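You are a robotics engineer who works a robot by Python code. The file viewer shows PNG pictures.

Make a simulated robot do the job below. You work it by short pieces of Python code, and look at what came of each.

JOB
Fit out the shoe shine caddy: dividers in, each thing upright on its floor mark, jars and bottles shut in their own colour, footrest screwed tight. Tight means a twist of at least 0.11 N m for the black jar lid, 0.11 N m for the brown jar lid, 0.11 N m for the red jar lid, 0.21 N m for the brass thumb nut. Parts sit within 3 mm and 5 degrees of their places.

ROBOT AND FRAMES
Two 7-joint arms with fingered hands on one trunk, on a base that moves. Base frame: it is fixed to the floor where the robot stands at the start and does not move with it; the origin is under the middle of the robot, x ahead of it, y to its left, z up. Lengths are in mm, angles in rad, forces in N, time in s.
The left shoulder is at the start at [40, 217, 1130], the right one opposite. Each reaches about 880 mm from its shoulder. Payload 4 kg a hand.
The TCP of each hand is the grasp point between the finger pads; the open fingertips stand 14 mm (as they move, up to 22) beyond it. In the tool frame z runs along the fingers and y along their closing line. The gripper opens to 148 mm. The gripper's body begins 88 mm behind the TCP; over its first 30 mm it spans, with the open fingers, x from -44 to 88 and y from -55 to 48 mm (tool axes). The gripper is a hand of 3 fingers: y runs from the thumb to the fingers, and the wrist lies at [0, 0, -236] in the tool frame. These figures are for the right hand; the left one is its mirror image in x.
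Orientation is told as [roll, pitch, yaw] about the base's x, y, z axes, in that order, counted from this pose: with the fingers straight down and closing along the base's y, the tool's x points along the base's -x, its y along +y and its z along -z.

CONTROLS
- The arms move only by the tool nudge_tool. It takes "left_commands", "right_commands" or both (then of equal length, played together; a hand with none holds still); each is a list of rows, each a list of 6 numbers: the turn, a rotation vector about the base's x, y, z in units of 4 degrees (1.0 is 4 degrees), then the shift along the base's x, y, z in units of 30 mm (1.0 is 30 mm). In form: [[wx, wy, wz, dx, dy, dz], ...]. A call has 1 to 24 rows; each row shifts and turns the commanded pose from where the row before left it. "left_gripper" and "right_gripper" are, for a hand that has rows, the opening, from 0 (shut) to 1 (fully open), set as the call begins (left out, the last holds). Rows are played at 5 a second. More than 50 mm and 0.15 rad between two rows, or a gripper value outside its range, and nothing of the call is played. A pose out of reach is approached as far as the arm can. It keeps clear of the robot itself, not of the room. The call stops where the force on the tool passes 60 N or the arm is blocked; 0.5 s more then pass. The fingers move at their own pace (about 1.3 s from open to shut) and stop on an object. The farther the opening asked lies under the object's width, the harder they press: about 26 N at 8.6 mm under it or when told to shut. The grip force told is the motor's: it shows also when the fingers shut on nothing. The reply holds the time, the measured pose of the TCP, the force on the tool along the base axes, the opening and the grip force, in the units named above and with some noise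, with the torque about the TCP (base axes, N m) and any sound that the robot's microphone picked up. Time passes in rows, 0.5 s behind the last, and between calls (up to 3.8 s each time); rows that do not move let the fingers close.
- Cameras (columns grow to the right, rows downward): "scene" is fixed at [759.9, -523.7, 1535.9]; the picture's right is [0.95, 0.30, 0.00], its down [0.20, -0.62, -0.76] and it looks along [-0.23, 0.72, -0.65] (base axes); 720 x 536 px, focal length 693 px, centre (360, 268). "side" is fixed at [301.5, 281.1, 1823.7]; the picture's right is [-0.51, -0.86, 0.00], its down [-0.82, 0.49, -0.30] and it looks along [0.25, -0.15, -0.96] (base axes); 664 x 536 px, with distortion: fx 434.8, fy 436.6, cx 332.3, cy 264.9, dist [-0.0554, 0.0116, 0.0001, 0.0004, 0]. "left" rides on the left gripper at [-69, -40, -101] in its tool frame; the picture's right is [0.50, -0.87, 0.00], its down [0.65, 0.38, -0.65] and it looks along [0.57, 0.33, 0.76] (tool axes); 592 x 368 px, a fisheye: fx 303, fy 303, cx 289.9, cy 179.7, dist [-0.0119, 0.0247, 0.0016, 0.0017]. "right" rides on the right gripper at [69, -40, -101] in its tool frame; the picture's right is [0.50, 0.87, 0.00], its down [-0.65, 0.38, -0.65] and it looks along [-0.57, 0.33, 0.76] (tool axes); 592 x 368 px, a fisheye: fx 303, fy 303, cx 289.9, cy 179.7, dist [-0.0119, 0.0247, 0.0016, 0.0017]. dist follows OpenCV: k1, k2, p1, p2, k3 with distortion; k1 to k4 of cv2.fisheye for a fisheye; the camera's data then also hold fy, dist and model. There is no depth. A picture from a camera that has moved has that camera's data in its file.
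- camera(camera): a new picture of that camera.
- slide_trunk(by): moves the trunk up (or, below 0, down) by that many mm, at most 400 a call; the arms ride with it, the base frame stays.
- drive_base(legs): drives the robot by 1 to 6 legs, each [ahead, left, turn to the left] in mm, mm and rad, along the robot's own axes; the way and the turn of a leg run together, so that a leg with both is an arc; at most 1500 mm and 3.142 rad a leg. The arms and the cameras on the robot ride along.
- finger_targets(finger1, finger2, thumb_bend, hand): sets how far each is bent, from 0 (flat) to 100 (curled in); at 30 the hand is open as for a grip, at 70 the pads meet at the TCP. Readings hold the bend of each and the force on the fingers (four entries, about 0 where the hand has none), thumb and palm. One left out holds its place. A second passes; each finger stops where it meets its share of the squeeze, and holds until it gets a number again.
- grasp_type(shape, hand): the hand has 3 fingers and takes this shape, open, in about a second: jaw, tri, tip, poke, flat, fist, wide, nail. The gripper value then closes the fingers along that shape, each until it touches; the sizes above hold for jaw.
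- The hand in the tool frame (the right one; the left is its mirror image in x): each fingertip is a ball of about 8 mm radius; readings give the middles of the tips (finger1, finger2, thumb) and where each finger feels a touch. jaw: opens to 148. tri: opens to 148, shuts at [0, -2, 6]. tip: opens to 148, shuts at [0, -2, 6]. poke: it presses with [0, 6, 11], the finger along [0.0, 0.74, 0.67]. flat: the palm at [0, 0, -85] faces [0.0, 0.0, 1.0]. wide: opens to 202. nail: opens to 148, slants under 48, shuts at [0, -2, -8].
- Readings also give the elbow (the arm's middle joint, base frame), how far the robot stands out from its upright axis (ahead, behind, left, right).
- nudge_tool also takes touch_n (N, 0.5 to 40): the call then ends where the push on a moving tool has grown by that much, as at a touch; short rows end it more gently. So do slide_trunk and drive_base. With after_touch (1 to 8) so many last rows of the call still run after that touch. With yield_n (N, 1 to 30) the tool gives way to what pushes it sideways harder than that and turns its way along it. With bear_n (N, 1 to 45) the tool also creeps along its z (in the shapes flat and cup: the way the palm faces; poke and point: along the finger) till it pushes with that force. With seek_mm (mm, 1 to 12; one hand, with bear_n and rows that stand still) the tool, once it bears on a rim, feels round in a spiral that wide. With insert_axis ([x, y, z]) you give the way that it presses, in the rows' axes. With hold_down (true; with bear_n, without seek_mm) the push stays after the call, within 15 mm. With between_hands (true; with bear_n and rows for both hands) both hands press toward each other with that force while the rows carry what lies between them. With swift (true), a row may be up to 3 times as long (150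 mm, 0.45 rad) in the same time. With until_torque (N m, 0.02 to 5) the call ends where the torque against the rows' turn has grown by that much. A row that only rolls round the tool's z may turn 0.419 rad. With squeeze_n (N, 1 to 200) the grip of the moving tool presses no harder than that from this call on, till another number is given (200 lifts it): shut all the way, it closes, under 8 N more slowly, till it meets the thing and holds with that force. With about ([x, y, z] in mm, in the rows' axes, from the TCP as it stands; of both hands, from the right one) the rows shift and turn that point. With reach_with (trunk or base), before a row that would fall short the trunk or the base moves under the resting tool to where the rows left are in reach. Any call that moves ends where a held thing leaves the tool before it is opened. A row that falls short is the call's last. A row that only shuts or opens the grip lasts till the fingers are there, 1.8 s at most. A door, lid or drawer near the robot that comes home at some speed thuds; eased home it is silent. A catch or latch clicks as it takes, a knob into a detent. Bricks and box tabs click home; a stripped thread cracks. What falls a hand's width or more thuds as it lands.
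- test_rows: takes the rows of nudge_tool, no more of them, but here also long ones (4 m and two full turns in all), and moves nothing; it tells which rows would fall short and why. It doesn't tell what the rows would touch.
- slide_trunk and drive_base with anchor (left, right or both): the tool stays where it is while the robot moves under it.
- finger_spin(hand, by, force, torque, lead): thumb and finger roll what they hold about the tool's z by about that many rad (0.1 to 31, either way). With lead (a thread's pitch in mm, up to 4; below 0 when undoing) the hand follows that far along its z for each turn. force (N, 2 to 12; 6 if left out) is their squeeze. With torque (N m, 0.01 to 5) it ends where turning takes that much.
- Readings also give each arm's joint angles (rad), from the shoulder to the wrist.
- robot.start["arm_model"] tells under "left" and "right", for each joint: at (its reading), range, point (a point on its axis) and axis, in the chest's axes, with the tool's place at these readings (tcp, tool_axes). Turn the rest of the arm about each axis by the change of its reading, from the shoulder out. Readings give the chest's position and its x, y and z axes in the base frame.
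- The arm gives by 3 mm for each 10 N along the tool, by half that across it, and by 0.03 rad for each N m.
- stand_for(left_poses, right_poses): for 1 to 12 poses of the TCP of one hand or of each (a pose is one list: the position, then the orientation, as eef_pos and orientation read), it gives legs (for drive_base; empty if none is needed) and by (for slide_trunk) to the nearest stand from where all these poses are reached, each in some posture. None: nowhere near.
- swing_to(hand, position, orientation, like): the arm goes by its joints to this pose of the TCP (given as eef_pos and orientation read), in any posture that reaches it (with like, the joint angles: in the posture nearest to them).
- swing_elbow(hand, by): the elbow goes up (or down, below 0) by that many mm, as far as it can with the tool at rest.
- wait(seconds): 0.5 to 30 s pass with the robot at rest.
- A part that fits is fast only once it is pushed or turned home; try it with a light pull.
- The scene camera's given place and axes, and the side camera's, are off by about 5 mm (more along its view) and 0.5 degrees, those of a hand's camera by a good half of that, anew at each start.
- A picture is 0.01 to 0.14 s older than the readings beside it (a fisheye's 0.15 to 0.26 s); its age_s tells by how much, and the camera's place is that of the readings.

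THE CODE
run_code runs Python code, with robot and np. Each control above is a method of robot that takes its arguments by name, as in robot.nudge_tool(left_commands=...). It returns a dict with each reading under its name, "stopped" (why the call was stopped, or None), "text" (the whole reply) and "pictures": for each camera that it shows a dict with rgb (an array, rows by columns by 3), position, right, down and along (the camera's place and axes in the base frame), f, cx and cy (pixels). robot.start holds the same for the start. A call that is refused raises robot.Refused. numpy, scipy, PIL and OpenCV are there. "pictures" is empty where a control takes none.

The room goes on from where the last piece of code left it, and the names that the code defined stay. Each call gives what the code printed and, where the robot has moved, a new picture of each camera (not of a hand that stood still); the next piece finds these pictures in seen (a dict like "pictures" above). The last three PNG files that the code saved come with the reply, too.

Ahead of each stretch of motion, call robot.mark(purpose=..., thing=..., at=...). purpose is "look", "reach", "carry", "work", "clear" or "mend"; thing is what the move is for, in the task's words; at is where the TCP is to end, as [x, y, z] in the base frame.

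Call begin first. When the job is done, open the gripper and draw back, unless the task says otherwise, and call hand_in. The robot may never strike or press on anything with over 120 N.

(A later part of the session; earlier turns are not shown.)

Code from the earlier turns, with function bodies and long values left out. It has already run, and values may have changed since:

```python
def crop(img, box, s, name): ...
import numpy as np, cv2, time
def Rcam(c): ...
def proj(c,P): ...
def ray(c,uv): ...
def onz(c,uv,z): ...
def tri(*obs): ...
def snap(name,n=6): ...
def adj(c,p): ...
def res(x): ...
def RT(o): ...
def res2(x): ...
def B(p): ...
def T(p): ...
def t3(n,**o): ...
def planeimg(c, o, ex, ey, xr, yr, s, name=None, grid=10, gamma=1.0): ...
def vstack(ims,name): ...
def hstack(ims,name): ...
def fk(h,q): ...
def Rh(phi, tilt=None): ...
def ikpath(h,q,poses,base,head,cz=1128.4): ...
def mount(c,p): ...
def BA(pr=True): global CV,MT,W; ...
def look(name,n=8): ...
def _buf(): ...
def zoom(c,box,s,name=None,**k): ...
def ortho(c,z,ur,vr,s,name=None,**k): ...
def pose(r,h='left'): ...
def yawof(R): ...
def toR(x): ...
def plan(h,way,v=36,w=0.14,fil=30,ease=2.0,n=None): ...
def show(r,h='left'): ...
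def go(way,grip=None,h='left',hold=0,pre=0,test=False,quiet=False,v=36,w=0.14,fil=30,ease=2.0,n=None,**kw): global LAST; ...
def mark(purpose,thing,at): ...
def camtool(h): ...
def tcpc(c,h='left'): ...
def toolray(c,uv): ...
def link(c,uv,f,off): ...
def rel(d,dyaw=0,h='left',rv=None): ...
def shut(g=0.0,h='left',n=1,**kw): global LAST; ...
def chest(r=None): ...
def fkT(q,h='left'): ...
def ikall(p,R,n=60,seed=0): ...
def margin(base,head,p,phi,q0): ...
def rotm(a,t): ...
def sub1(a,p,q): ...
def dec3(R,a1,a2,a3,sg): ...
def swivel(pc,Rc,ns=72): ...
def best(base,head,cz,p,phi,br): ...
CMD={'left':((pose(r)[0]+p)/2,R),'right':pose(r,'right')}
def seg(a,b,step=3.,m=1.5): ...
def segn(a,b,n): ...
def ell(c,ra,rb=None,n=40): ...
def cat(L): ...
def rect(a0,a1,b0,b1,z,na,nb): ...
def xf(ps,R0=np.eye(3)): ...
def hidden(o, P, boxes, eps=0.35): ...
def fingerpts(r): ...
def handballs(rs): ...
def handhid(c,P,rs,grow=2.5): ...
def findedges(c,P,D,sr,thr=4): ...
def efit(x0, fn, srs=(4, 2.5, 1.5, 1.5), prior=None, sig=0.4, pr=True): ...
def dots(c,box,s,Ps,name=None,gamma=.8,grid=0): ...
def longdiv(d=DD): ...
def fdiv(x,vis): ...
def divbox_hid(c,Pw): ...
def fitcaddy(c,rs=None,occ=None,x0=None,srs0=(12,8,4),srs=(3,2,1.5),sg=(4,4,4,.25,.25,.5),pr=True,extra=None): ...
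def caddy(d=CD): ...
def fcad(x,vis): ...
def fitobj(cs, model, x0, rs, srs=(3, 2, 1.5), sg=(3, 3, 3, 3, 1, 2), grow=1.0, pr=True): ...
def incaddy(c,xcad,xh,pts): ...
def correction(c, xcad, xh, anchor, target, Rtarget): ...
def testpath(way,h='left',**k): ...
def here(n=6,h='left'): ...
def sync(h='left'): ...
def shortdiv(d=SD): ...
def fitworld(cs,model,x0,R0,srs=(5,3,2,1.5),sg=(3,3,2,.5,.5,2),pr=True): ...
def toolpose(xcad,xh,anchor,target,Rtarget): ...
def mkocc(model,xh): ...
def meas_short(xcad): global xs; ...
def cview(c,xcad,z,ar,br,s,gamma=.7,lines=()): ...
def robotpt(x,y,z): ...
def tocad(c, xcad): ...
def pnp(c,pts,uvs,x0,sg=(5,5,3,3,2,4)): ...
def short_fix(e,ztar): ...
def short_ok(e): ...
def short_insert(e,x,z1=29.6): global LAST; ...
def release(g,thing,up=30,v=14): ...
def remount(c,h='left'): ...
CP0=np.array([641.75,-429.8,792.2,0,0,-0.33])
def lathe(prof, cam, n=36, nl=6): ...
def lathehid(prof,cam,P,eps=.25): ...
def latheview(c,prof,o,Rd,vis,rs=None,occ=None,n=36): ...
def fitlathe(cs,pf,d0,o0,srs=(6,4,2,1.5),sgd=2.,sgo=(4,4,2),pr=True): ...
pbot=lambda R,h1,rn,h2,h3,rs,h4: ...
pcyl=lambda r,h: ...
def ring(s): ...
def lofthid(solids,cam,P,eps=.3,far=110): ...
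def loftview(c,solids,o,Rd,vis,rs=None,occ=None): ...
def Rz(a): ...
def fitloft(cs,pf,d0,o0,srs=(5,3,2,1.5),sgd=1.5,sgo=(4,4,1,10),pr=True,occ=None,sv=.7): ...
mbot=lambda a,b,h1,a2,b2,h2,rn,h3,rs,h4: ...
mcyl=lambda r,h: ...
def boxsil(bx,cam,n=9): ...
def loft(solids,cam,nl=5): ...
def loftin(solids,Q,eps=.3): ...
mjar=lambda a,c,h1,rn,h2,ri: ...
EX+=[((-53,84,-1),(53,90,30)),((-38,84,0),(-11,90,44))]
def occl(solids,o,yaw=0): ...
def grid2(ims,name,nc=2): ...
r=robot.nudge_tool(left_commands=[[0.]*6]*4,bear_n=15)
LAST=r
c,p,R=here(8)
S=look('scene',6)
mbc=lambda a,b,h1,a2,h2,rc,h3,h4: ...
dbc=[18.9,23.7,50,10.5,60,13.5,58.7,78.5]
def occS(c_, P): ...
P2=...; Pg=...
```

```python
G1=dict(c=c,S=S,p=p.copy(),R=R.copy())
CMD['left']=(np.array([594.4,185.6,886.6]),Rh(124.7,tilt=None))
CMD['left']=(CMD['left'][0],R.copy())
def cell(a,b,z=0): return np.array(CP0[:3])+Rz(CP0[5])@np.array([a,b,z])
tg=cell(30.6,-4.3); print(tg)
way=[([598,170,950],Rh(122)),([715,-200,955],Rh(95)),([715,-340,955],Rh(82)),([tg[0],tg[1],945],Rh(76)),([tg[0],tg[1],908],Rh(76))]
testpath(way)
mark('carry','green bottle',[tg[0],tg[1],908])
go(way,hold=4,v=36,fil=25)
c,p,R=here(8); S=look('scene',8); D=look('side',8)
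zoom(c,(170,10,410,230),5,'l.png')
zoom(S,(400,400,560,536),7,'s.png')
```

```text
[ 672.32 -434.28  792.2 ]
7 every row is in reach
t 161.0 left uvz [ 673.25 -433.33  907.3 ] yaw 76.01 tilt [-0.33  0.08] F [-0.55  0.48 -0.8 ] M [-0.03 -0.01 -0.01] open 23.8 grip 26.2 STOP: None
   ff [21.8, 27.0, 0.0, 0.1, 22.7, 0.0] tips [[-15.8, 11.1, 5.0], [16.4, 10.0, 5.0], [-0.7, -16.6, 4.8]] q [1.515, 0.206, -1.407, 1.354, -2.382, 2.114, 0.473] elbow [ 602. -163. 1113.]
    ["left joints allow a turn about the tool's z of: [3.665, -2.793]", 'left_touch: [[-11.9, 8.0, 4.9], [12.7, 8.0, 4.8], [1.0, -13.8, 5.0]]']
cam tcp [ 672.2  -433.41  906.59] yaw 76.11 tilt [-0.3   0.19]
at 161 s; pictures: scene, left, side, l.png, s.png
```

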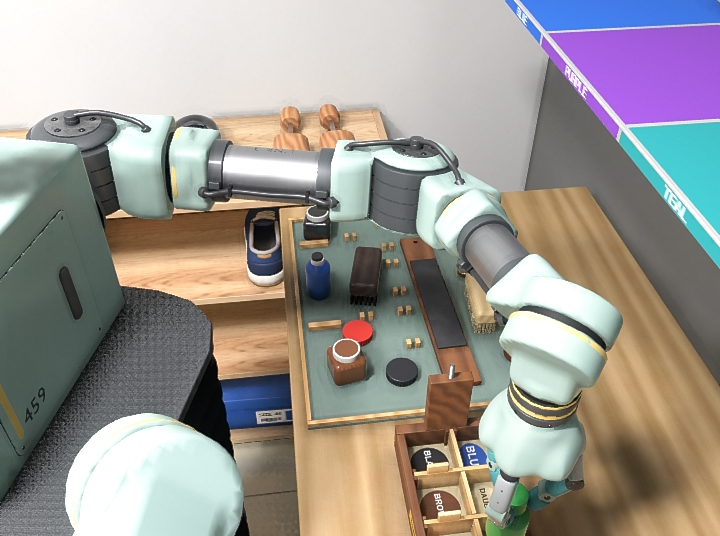

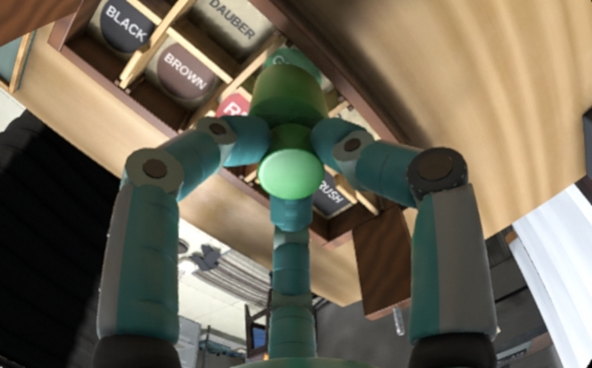

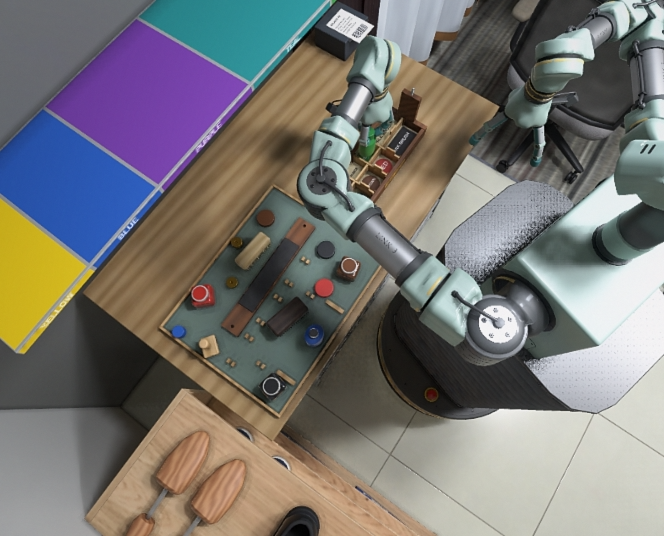

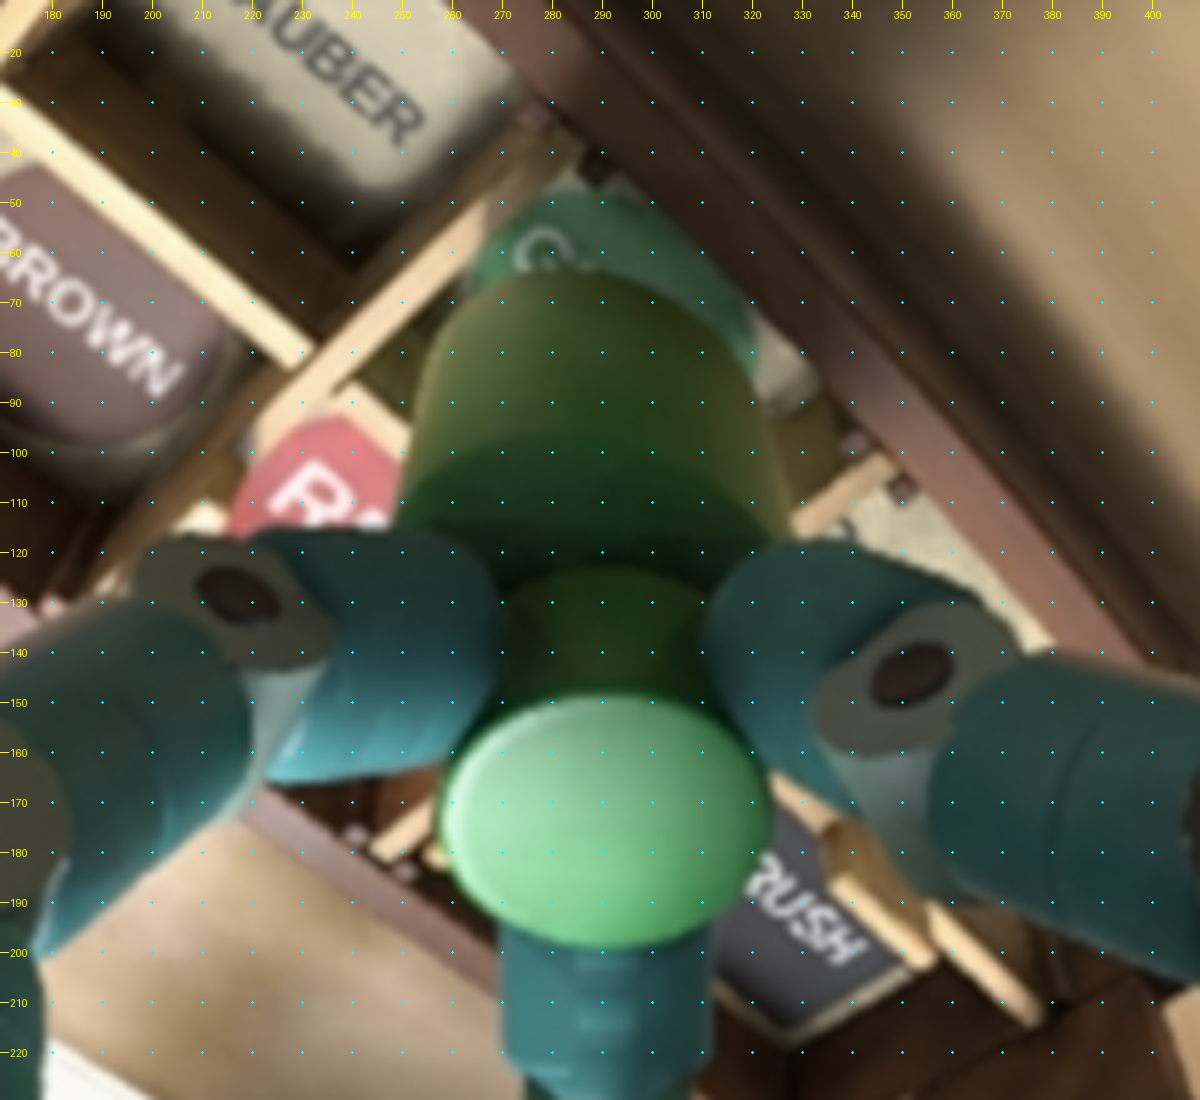

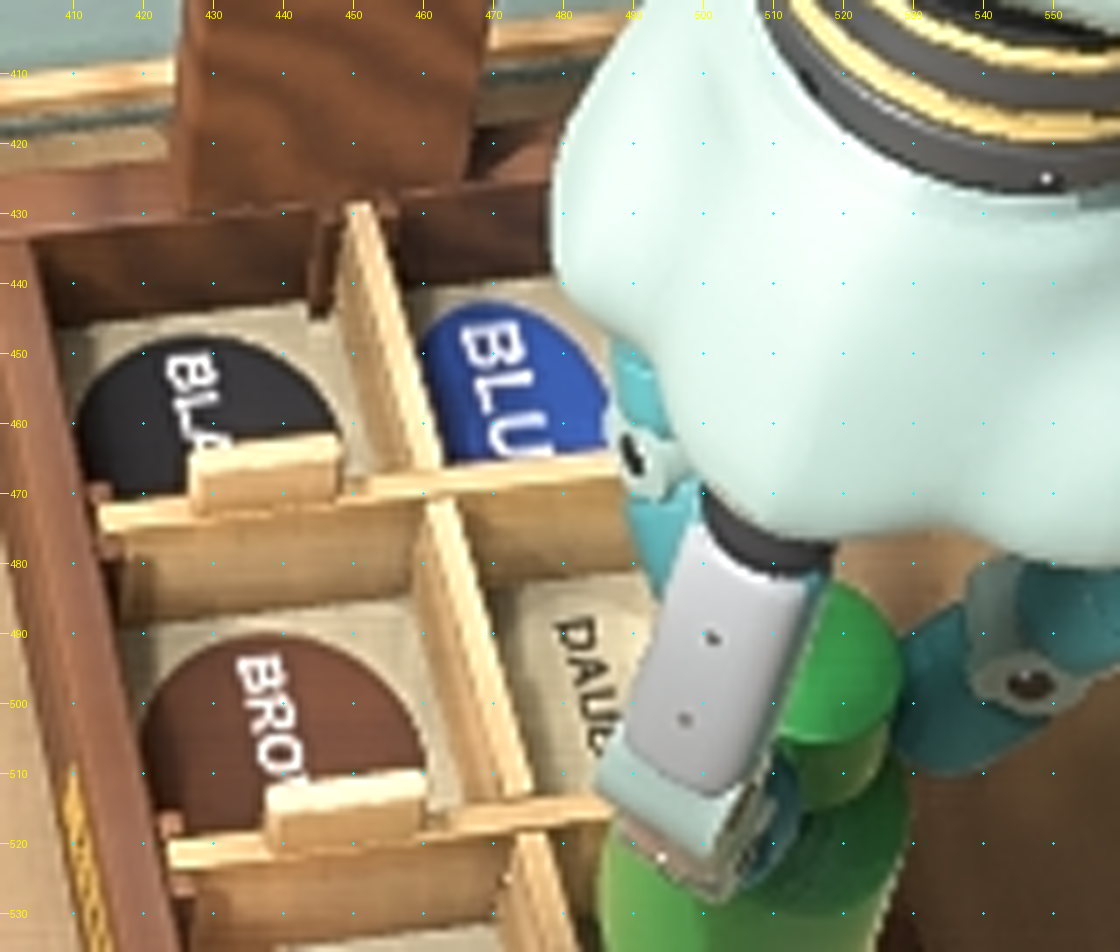

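```python
ob,db2,Pb=fitloft([(c,19.0)],mbc,dbc,[p[0],p[1],p[2]-76.7,0],sgd=0.2,sgo=(2,2,0.7,15),sv=0.01,srs=(2.5,2,1.5,1.5))
oc_=occl(mbc(20.5,25.2,50,12,60,15,58,80),ob[:3]-[0,0,1],ob[3])
res=fitcaddy(c,19.0,oc_,x0=CP0,extra=EX)
print(res if not isinstance(res,tuple) else res[0])
```

```text
edges [87] median px 0.20
at [ 671.85 -433.06  829.84    6.36] dims [18.51 24.18 49.93 10.5  60.   13.61 58.76 78.42] sd [0.21 0.22 0.41 1.34 0.16 0.15 0.2  0.2  0.2  0.06 0.17 0.16]
edges [179] median px 0.42
caddy [ 640.33 -429.55  787.12    0.93    0.01    0.03] sd [0.12 0.1  0.18 0.08 0.14 0.06]
[ 640.33 -429.55  787.12    0.93    0.01    0.03]
at 161 s; pictures: none, as the robot has not moved
```

```python
x,Pc=fitcaddy(c,19.0,oc_,x0=CP0,extra=EX,srs0=None,sg=(2,2,1.5,.2,.2,.3))
dots(c,(20,0,460,260),3,[Pc]+Pb,'l.png')
im=ortho(c,821.5,(575,710),(-500,-330),7,gamma=0.7,marks=[tuple(cell(a,b)[:2]) for a in (8.1,52.8,-52.8) for b in (24.1,-32.9,28.1,85.1)]); im.save('o.png')
```

```text
edges [240] median px 0.20
caddy [ 640.99 -430.6   791.21    0.01    0.16   -0.32] sd [0.09 0.07 0.12 0.05 0.09 0.04]
at 161 s; pictures: l.png, o.png
```

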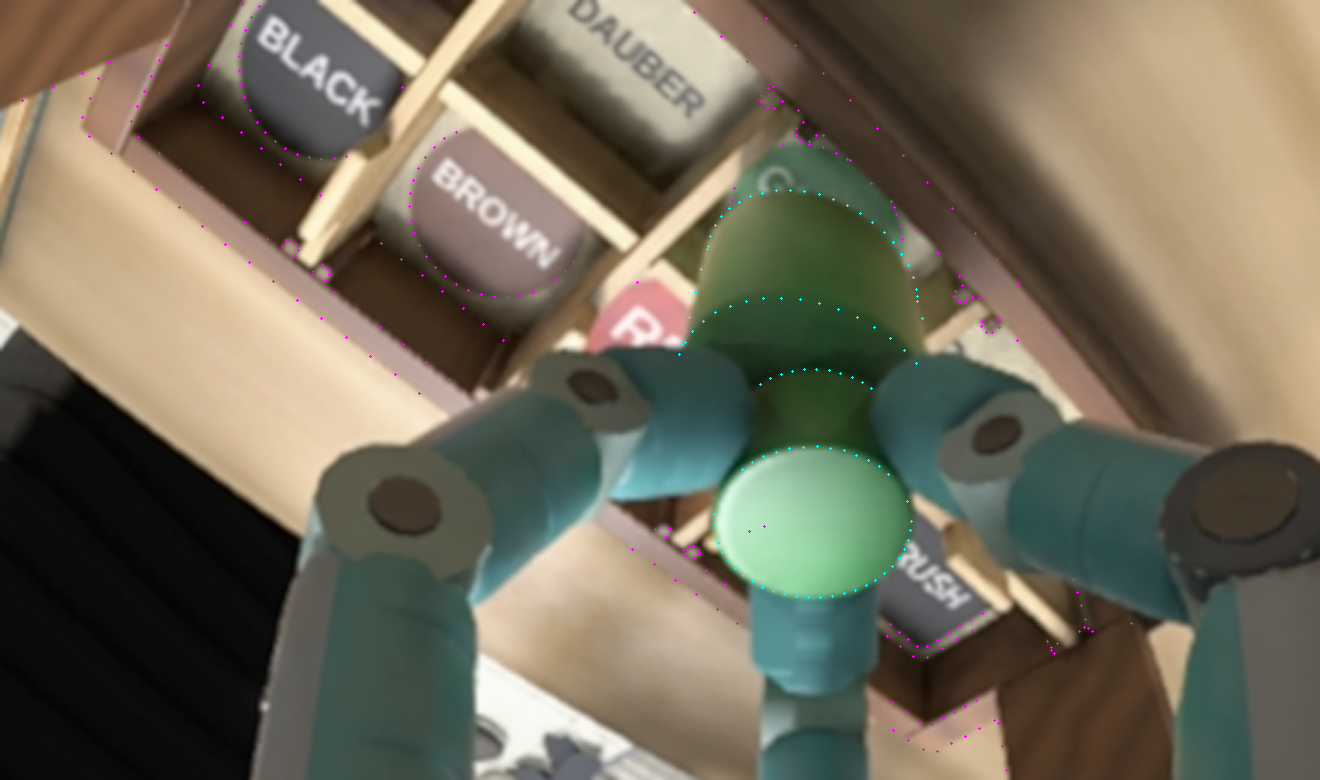

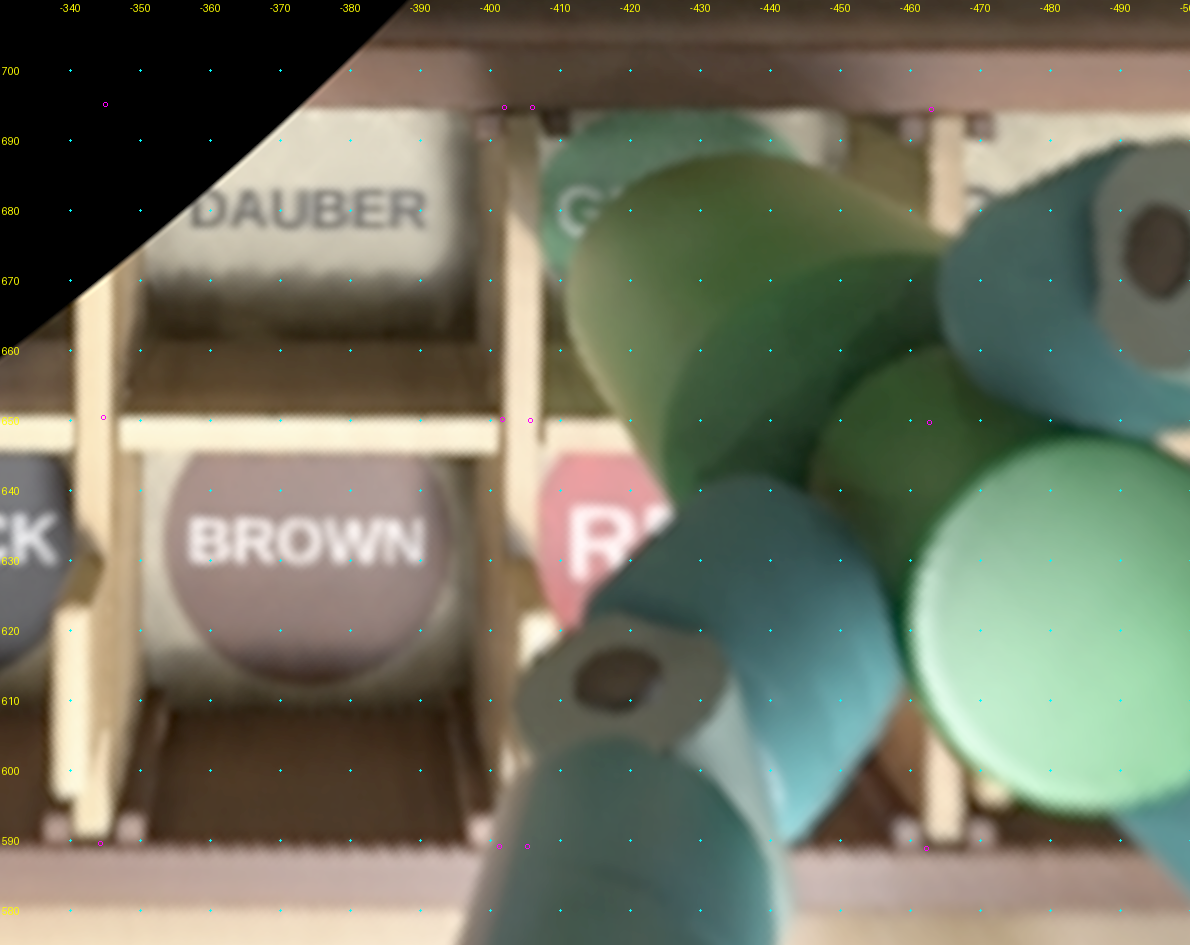

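```python
def handocc(p_,R_,rs,grow=2.5):
    def occ(c_,P):
        o=R_.T@(T(c_['position'])-p_); Q=(P-p_)@R_; Bl=handballs(rs); D_=Q-o; L=np.linalg.norm(D_,axis=1); D_=D_/L[:,None]
        Cc=Bl[:,:3]-o; t=D_@Cc.T; d2=(Cc**2).sum(1)[None]-t**2
        return ((d2<(Bl[:,3]+grow)**2)&(t<L[:,None]+3)&(t>0)).any(1)
    return occ
def fitheld(views,pf,d0,x0,rs,sgd=0.5,sgo=(1.5,1.5,1,15),srs=(2.5,2,1.5,1.5),pr=True):
    # views: (cam,p,R,sv); x0: offset in yaw-aligned hand frame (Rz(phi)), yaw relative to the hand
    nd=len(d0); X0=np.r_[x0,d0,np.zeros(3*len(views))]; sv=np.repeat([v[3] for v in views],3); F0=np.diag([-1.,1,-1])
    def f(x,vis):
        o=[]
        for j,(c_,p_,R_,_) in enumerate(views):
            Q=R_@F0
            o.append(loftview(c_,pf(*x[4:4+nd]),p_+Q@x[:3]+x[4+nd+3*j:7+nd+3*j],Q@Rz(x[3]),vis,None,handocc(p_,R_,rs)))
        return o
    x,sd=efit(X0,f,srs=srs,prior=lambda x:np.r_[(x[:4]-X0[:4])/np.array(sgo),(x[4:4+nd]-X0[4:4+nd])/sgd,x[4+nd:]/sv],pr=pr)
    if pr: print('held',x[:4],'dims',x[4:4+nd],'sd',sd[:4],'shifts',x[4+nd:].reshape(-1,3).round(1).tolist())
    return x[:4],x[4:4+nd],[q[1][q[3]] for q in f(x,True)]
vs=[(G1['c'],G1['p'],G1['R'],.01),(c,p,R,.01),(G1['S'],G1['p'],G1['R'],1.5),(S,p,R,1.5),(D,p,R,2)]
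for sel in ([0,1],[0,1,2,3],[2,3]):
    xh,dh,Ph=fitheld([vs[i] for i in sel],mbc,dbc,[0,0,-76.7,-74],19.0)
xh,dh,Ph=fitheld(vs[:4],mbc,dbc,[0,0,-76.7,-74],19.0)
hstack([dots(c,(240,50,340,140),8,[Ph[1]],gamma=.6),dots(G1['c'],(240,50,340,140),8,[Ph[0]],gamma=.6)],'l.png')
hstack([dots(S,(475,470,545,536),10,[Ph[3]]),zoom(D,(345,115,395,165),12)],'s.png')
```

```text
edges [87, 92] median px 0.19
held [ -0.2    0.7  -77.59 -72.15] dims [19.06 24.1  48.12 10.5  60.   13.79 59.03 78.64] sd [0.44 0.25 0.69 1.55] shifts [[-0.0, -0.0, 0.0], [0.0, 0.0, -0.0]]
edges [88, 93, 101, 45] median px 0.25
held [  0.22   0.49 -76.84 -72.14] dims [18.96 23.85 48.47 10.54 60.04 13.72 59.   78.44] sd [0.25 0.15 0.43 1.29] shifts [[-0.0, -0.0, 0.0], [0.0, 0.0, -0.0], [0.9, -0.5, -1.1], [0.6, 1.9, 1.4]]
edges [99, 45] median px 0.26
held [  0.55   0.15 -76.66 -77.79] dims [19.03 24.14 49.41 10.52 60.02 13.91 59.22 78.19] sd [1.04 0.95 0.89 2.73] shifts [[0.8, -0.6, -1.5], [-0.1, 1.6, 1.6]]
edges [88, 93, 101, 45] median px 0.25
held [  0.22   0.49 -76.84 -72.14] dims [18.96 23.85 48.47 10.54 60.04 13.72 59.   78.44] sd [0.25 0.15 0.43 1.29] shifts [[-0.0, -0.0, 0.0], [0.0, 0.0, -0.0], [0.9, -0.5, -1.1], [0.6, 1.9, 1.4]]
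at 161 s; pictures: l.png, s.png
```

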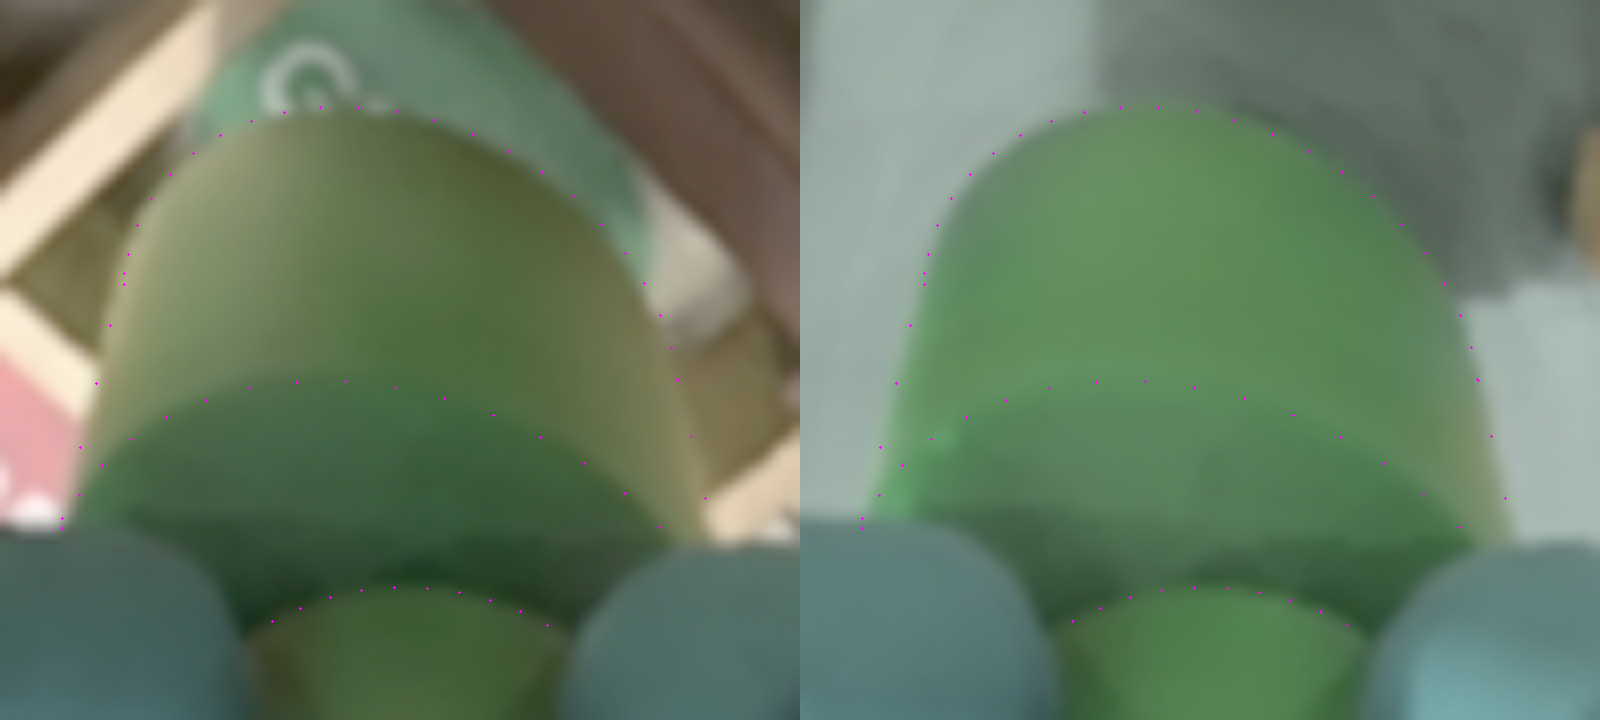

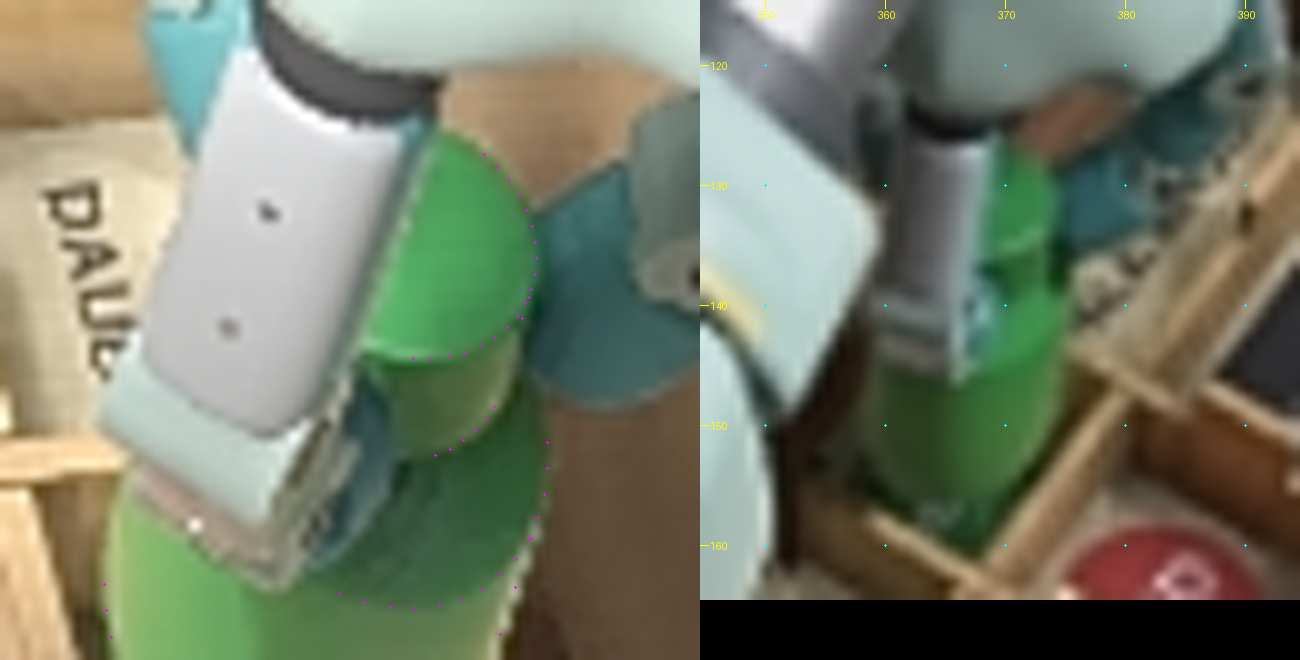

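```python
mark('carry','green bottle',[671.8,-435,868])
go([rel((-0.3,-1.8,-6),-1.8),rel((-0.3,-1.8,-32),-1.8)],v=8,ease=1,fil=2,touch_n=4,quiet=True)
if not LAST['stopped']: go([rel((0,0,-10))],v=2.5,ease=0,touch_n=3)
c,p,R=here(6)
zoom(c,(170,10,410,230),4,'l.png')
```

```text
t 164.7 left uvz [ 672.31 -436.53  869.7 ] yaw 74.52 tilt [-0.41  0.23] F [-0.11  0.71 -0.4 ] M [ 0.01 -0.03  0.01] open 23.6 grip 26.3 STOP: stopped in row 5 (left hand): the force on the tool changed by as much as was asked; the commanded pose now lies on the row's line, as far along as the tool got
   ff [22.9, 27.4, 0.1, 0.0, 22.8, 0.1] tips [[-15.8, 11.1, 5.0], [16.4, 10.0, 5.0], [-0.7, -16.6, 4.8]] q [1.436, 0.192, -1.4, 1.34, -2.435, 2.075, 0.457] elbow [ 602. -165. 1084.]
    ["left joints allow a turn about the tool's z of: [3.665, -2.793]", "stopped in row 5 (left hand): the force on the tool changed by as much as was asked; the commanded pose now lies on the row's line, as far along as the tool got", 'left_touch: [[-12.0, 7.9, 5.3], [12.0, 8.2, 5.4], [0.6, -13.4, 5.3]]']
cam tcp [ 672.7  -436.23  870.32] yaw 74.44 tilt [-0.41  0.3 ]
at 165 s; pictures: scene, left, side, l.png
```

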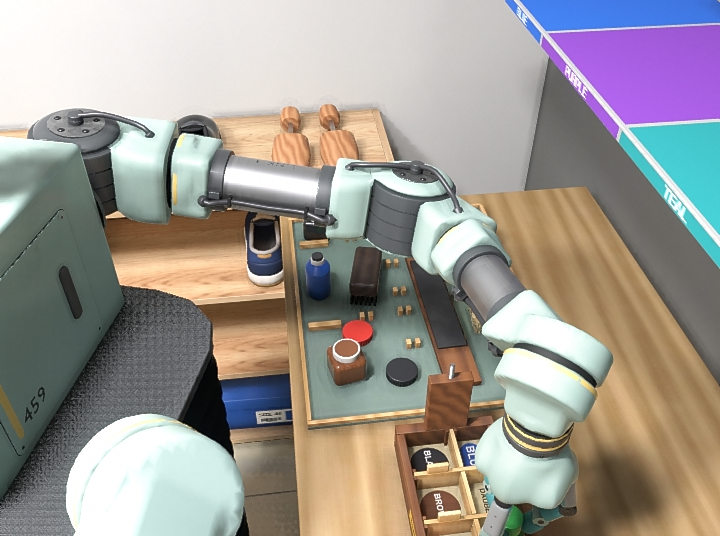

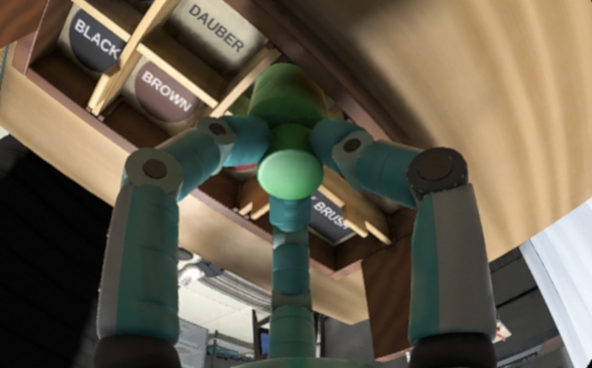

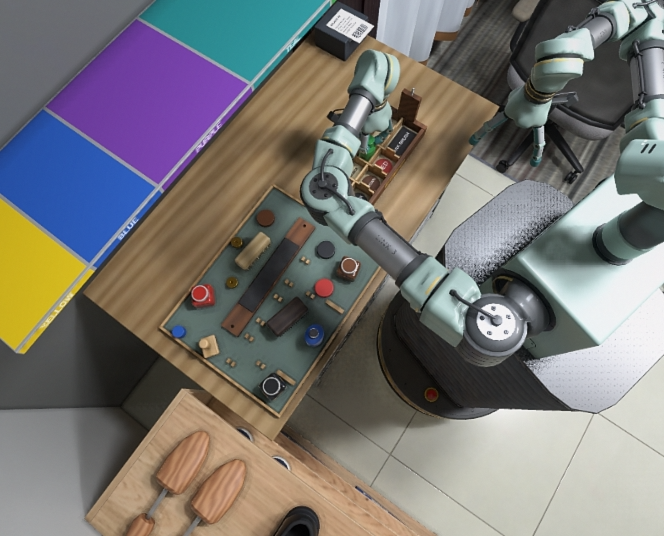

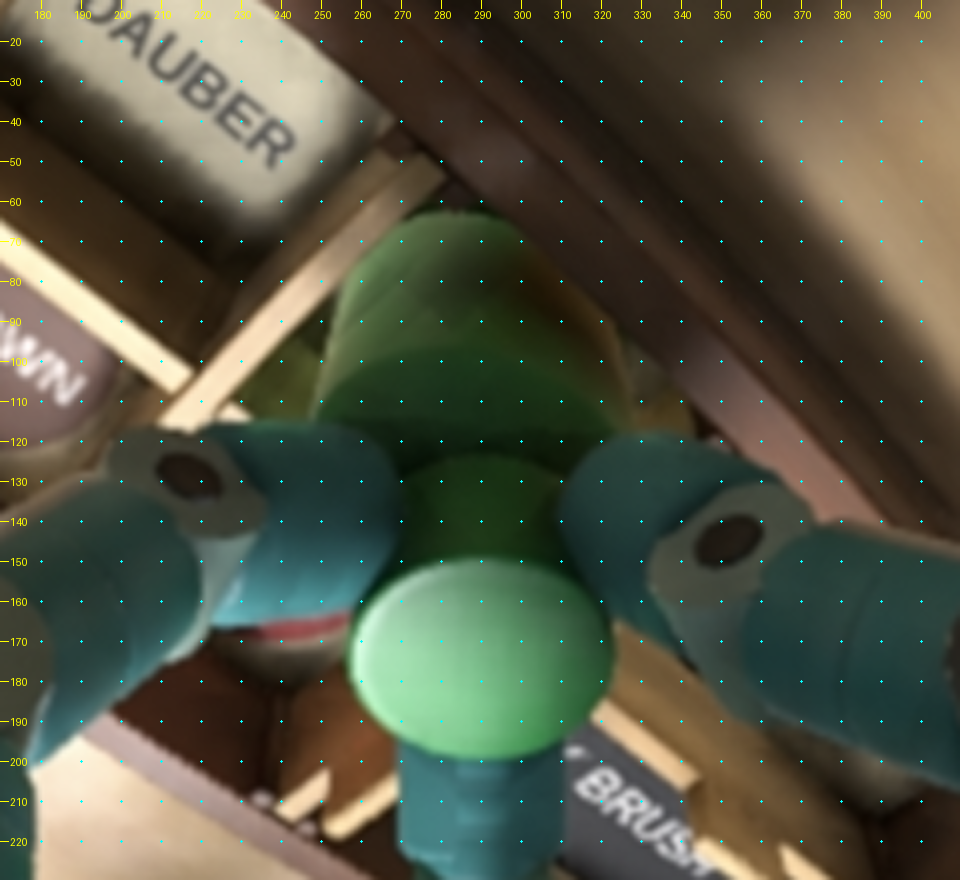

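```python
def cad(c,rs,occ=None,pr=True): return fitcaddy(c,rs,occ,x0=CP0,extra=EX,srs0=None,sg=(2,2,1.5,.2,.2,.3),pr=pr)
def incell(x,P): o,Rd=xf(x); return Rd.T@(np.array(P[:3])-o)
F0=np.diag([-1.,1,-1])
pb=p+R@F0@xh[:3]
x,Pc=cad(c,19.0,occl(mbc(20.5,25.2,50,12,60,15,58,80),pb-[0,0,1],0))
print('bottle in caddy',incell(x,pb),'want (30.6,-4.3,0)')
```

```text
edges [203] median px 0.20
caddy [ 642.4  -430.45  792.61    0.02    0.18   -0.42] sd [0.09 0.07 0.12 0.04 0.09 0.04]
bottle in caddy [29.37 -4.81  0.98] want (30.6,-4.3,0)
at 165 s; pictures: none, as the robot has not moved
```

```python
mark('clear','green bottle',[672.5,-436,905])
r=shut(0.39,n=1); assert r['left_finger_force']<3
CMD['left']=((p+pose(r)[0])/2,R.copy())
way=[([672.5,-436,925],Rh(80)),([660,-375,985],Rh(110)),([625,-205,985],Rh(165)),([610.9,-156.5,920],Rh(183)),([610.9,-156.5,832],Rh(190))]
testpath(way)
mark('reach','black jar lid',[610.9,-156.5,832])
go(way,hold=4,fil=25)
c,p,R=here(8)
zoom(c,(200,50,380,200),5,'l.png')
```

```text
t 166.1 left uvz [ 672.01 -435.51  869.5 ] yaw 74.52 tilt [-0.41  0.23] F [-0.8  -0.29  0.5 ] M [-0.01 -0.04 -0.01] open 58.2 grip 0.1 STOP: None
   ff [0.0, 0.0, 0.0, 0.0, 0.1, 0.0] tips [[-32.1, 18.7, 5.8], [31.9, 19.7, 6.2], [0.6, -36.7, 5.6]] q [1.435, 0.195, -1.4, 1.344, -2.435, 2.073, 0.457] elbow [ 601. -164. 1081.]
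    ["left joints allow a turn about the tool's z of: [3.665, -2.793]"]
6 every row is in reach
t 171.7 left uvz [ 610.48 -156.46  833.8 ] yaw -169.84 tilt [0.08 0.19] F [ 0.27 -0.13  0.  ] M [-0.03 -0.01  0.02] open 58.3 grip 0.1 STOP: None
   ff [0.0, 0.0, 0.0, 0.0, 0.0, 0.1] tips [[-32.1, 18.7, 5.8], [31.9, 19.7, 6.2], [0.6, -36.7, 5.6]] q [1.091, 0.951, -1.127, 2.131, -2.555, 2.185, 2.382] elbow [ 532.  109. 1025.]
    ["left joints allow a turn about the tool's z of: [5.76, -0.873]"]
cam tcp [ 613.14 -155.56  833.31] yaw -169.91 tilt [0.15 0.39]
at 172 s; pictures: scene, left, side, l.png
```

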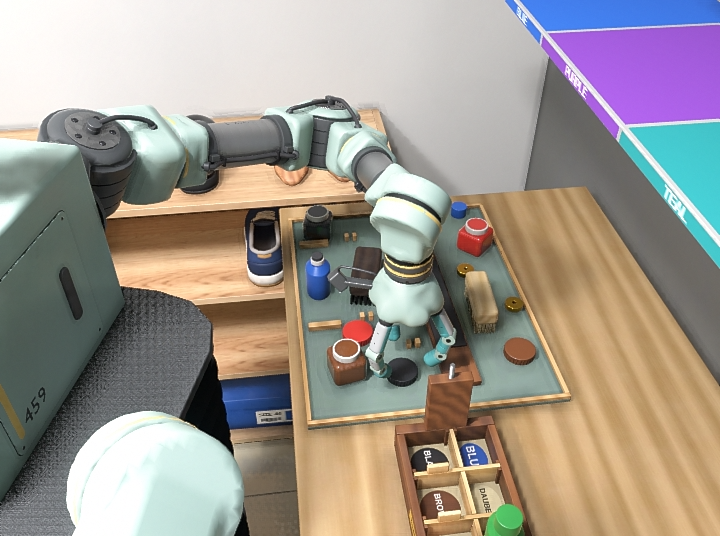

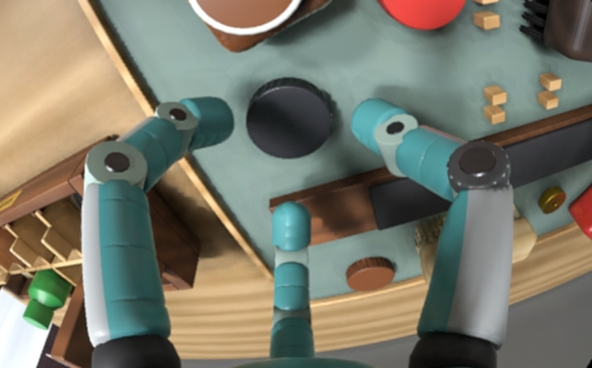

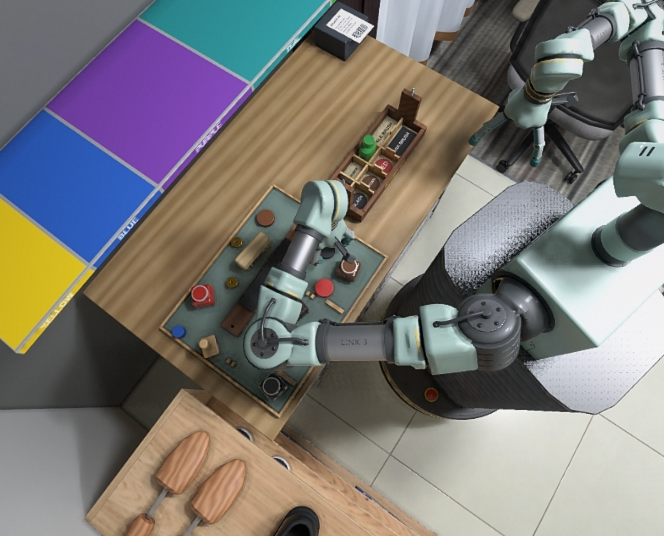

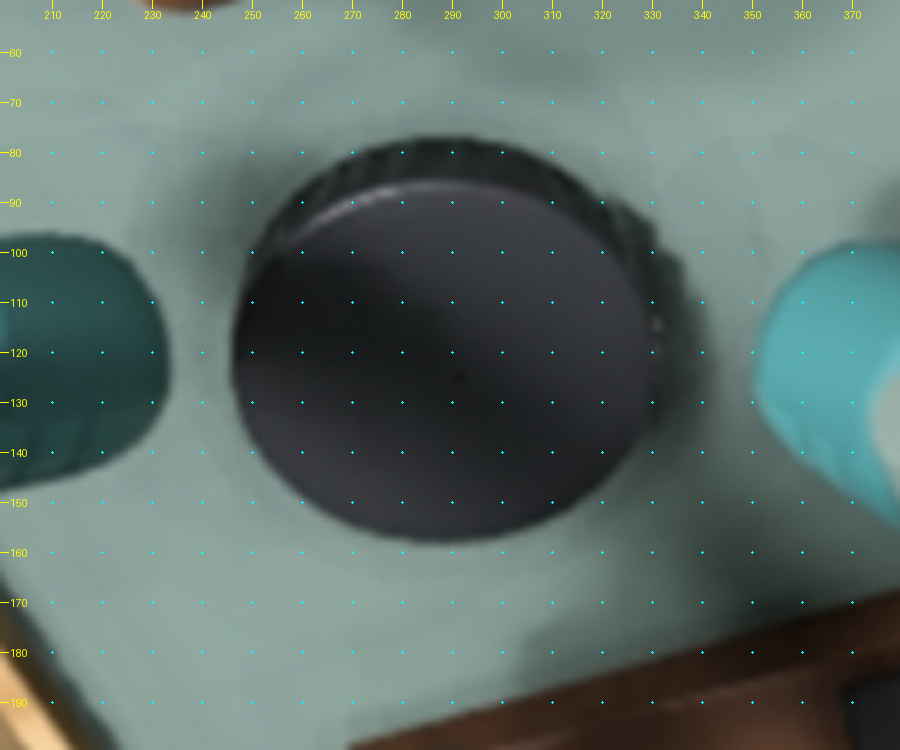

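```python
c,p,R=here(8)
o,dl,Ps=fitloft([(c,37.0)],mcyl,[22.3,11],[610.9,-156.5,784.2,0],sgd=1.0,sgo=(4,4,0.5,1),sv=0.01)
print('lid-tcp',o[:3]-p, CMD['left'][0])
dots(c,(230,60,350,170),7,Ps,'l.png',gamma=.5)
```

```text
cam tcp [ 613.14 -155.56  833.31] yaw -169.91 tilt [0.15 0.39]
edges [79] median px 0.23
at [ 611.51 -156.57  784.2     0.14] dims [21.97 11.45] sd [0.29 0.12 0.5  1.   0.1  0.26]
lid-tcp [ -1.63  -1.02 -49.11] [ 610.9 -156.5  832. ]
at 172 s; pictures: l.png
```

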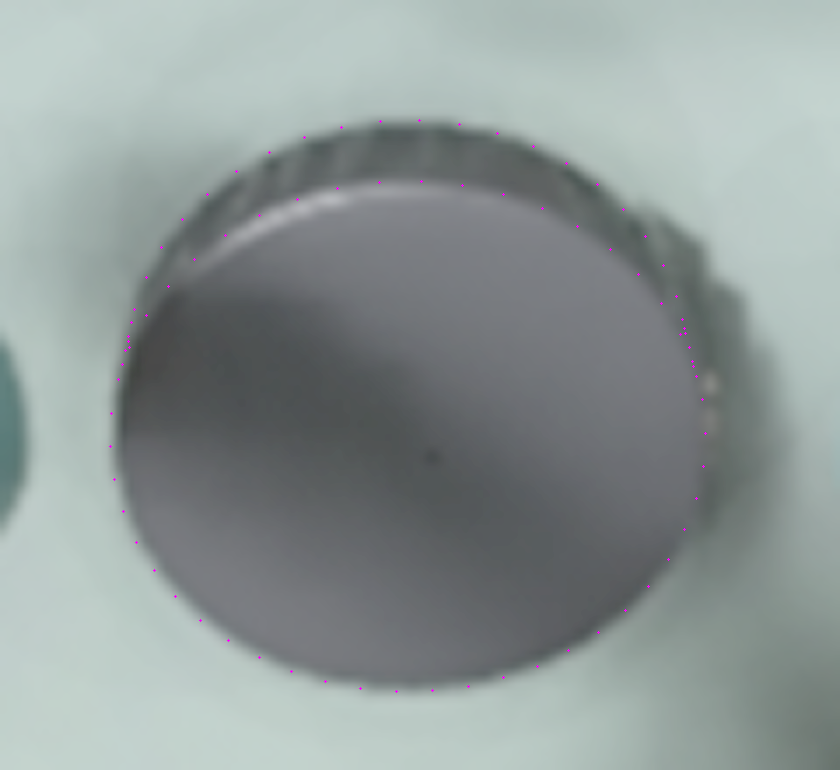

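```python
mark('reach','black jar lid',[610.5,-157,799])
go([([610.3,-157,805],Rh(190))],v=12,ease=1,quiet=True)
go([rel((0,0,-9))],v=2.5,ease=0,touch_n=2.5)
```

```text
t 174.2 left uvz [ 610.6  -157.84  801.  ] yaw -169.84 tilt [-0.03  0.17] F [0.79 0.51 1.  ] M [-0.    0.01 -0.01] open 58.6 grip 0.0 STOP: stopped in row 4 (left hand): the force on the tool changed by as much as was asked; the commanded pose now lies on the row's line, as far along as the tool got
   ff [1.1, 0.0, 0.0, 0.0, 0.0, 0.0] tips [[-32.1, 18.7, 5.8], [31.9, 19.7, 6.2], [0.6, -36.7, 5.6]] q [1.014, 0.942, -1.15, 2.105, -2.585, 2.093, 2.412] elbow [ 527.  109. 1015.]
    ["left joints allow a turn about the tool's z of: [5.934, -0.873]", "stopped in row 4 (left hand): the force on the tool changed by as much as was asked; the commanded pose now lies on the row's line, as far along as the tool got", 'left_touch: [[-30.8, 19.1, 15.4], -, -]']
at 174 s; pictures: scene, left, side
```

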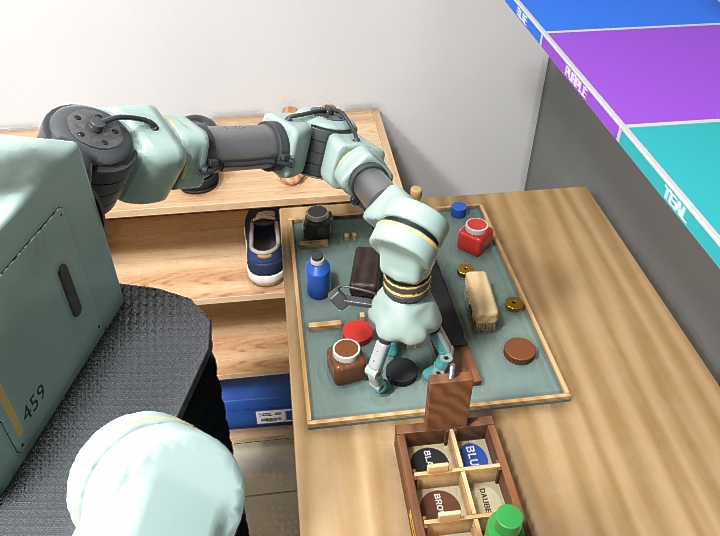

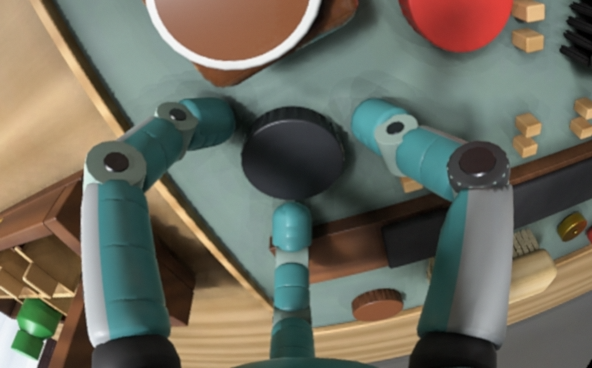

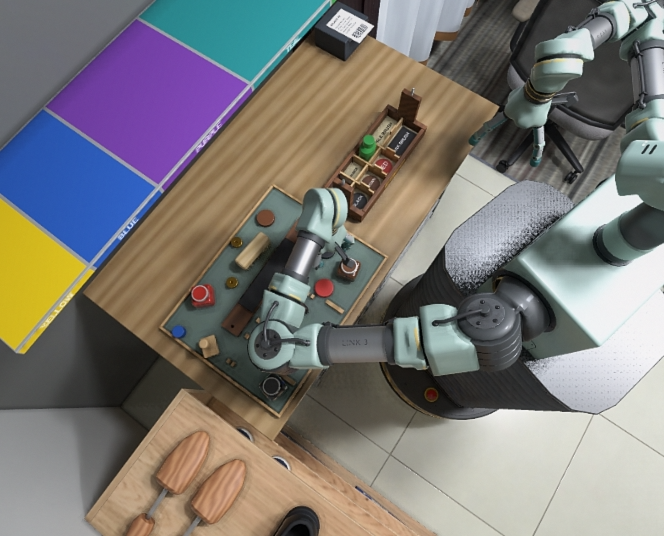

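```python
go([rel((0.3,0.5,-1.0))],grip=0.0,n=1,hold=4)
c,p,R=here(8)
o,dl,Ps=fitloft([(c,27.0)],mcyl,[22.0,11.4],[p[0],p[1],784.2,0],sgd=0.3,sgo=(4,4,0.5,1),sv=0.01)
print('lid tool',R.T@(o[:3]-p))
dots(c,(210,80,380,230),6,Ps,'l.png',gamma=.5)
```

```text
t 175.5 left uvz [ 610.89 -155.33  800.6 ] yaw -169.84 tilt [0.08 0.19] F [-0.23  0.22  0.4 ] M [-0.    0.01  0.  ] open 40.8 grip 25.5 STOP: None
   ff [22.7, 22.9, 0.0, 0.0, 22.9, 0.0] tips [[-23.8, 13.7, 4.9], [24.4, 14.3, 4.3], [0.2, -23.8, 6.0]] q [1.012, 0.946, -1.15, 2.107, -2.585, 2.091, 2.412] elbow [ 527.  109. 1014.]
    ["left joints allow a turn about the tool's z of: [5.934, -0.873]", 'left_touch: [[-19.2, 11.5, 4.6], [20.2, 12.8, 5.5], [0.4, -20.4, 5.8]]']
cam tcp [ 611.74 -155.78  800.  ] yaw -169.89 tilt [0.18 0.3 ]
edges [46] median px 0.10
at [ 610.92 -156.97  784.09   -0.  ] dims [21.79 11.41] sd [0.34 0.14 0.47 1.   0.11 0.16]
lid tool [-1.08  1.1  15.9 ]
at 176 s; pictures: scene, left, side, l.png
```

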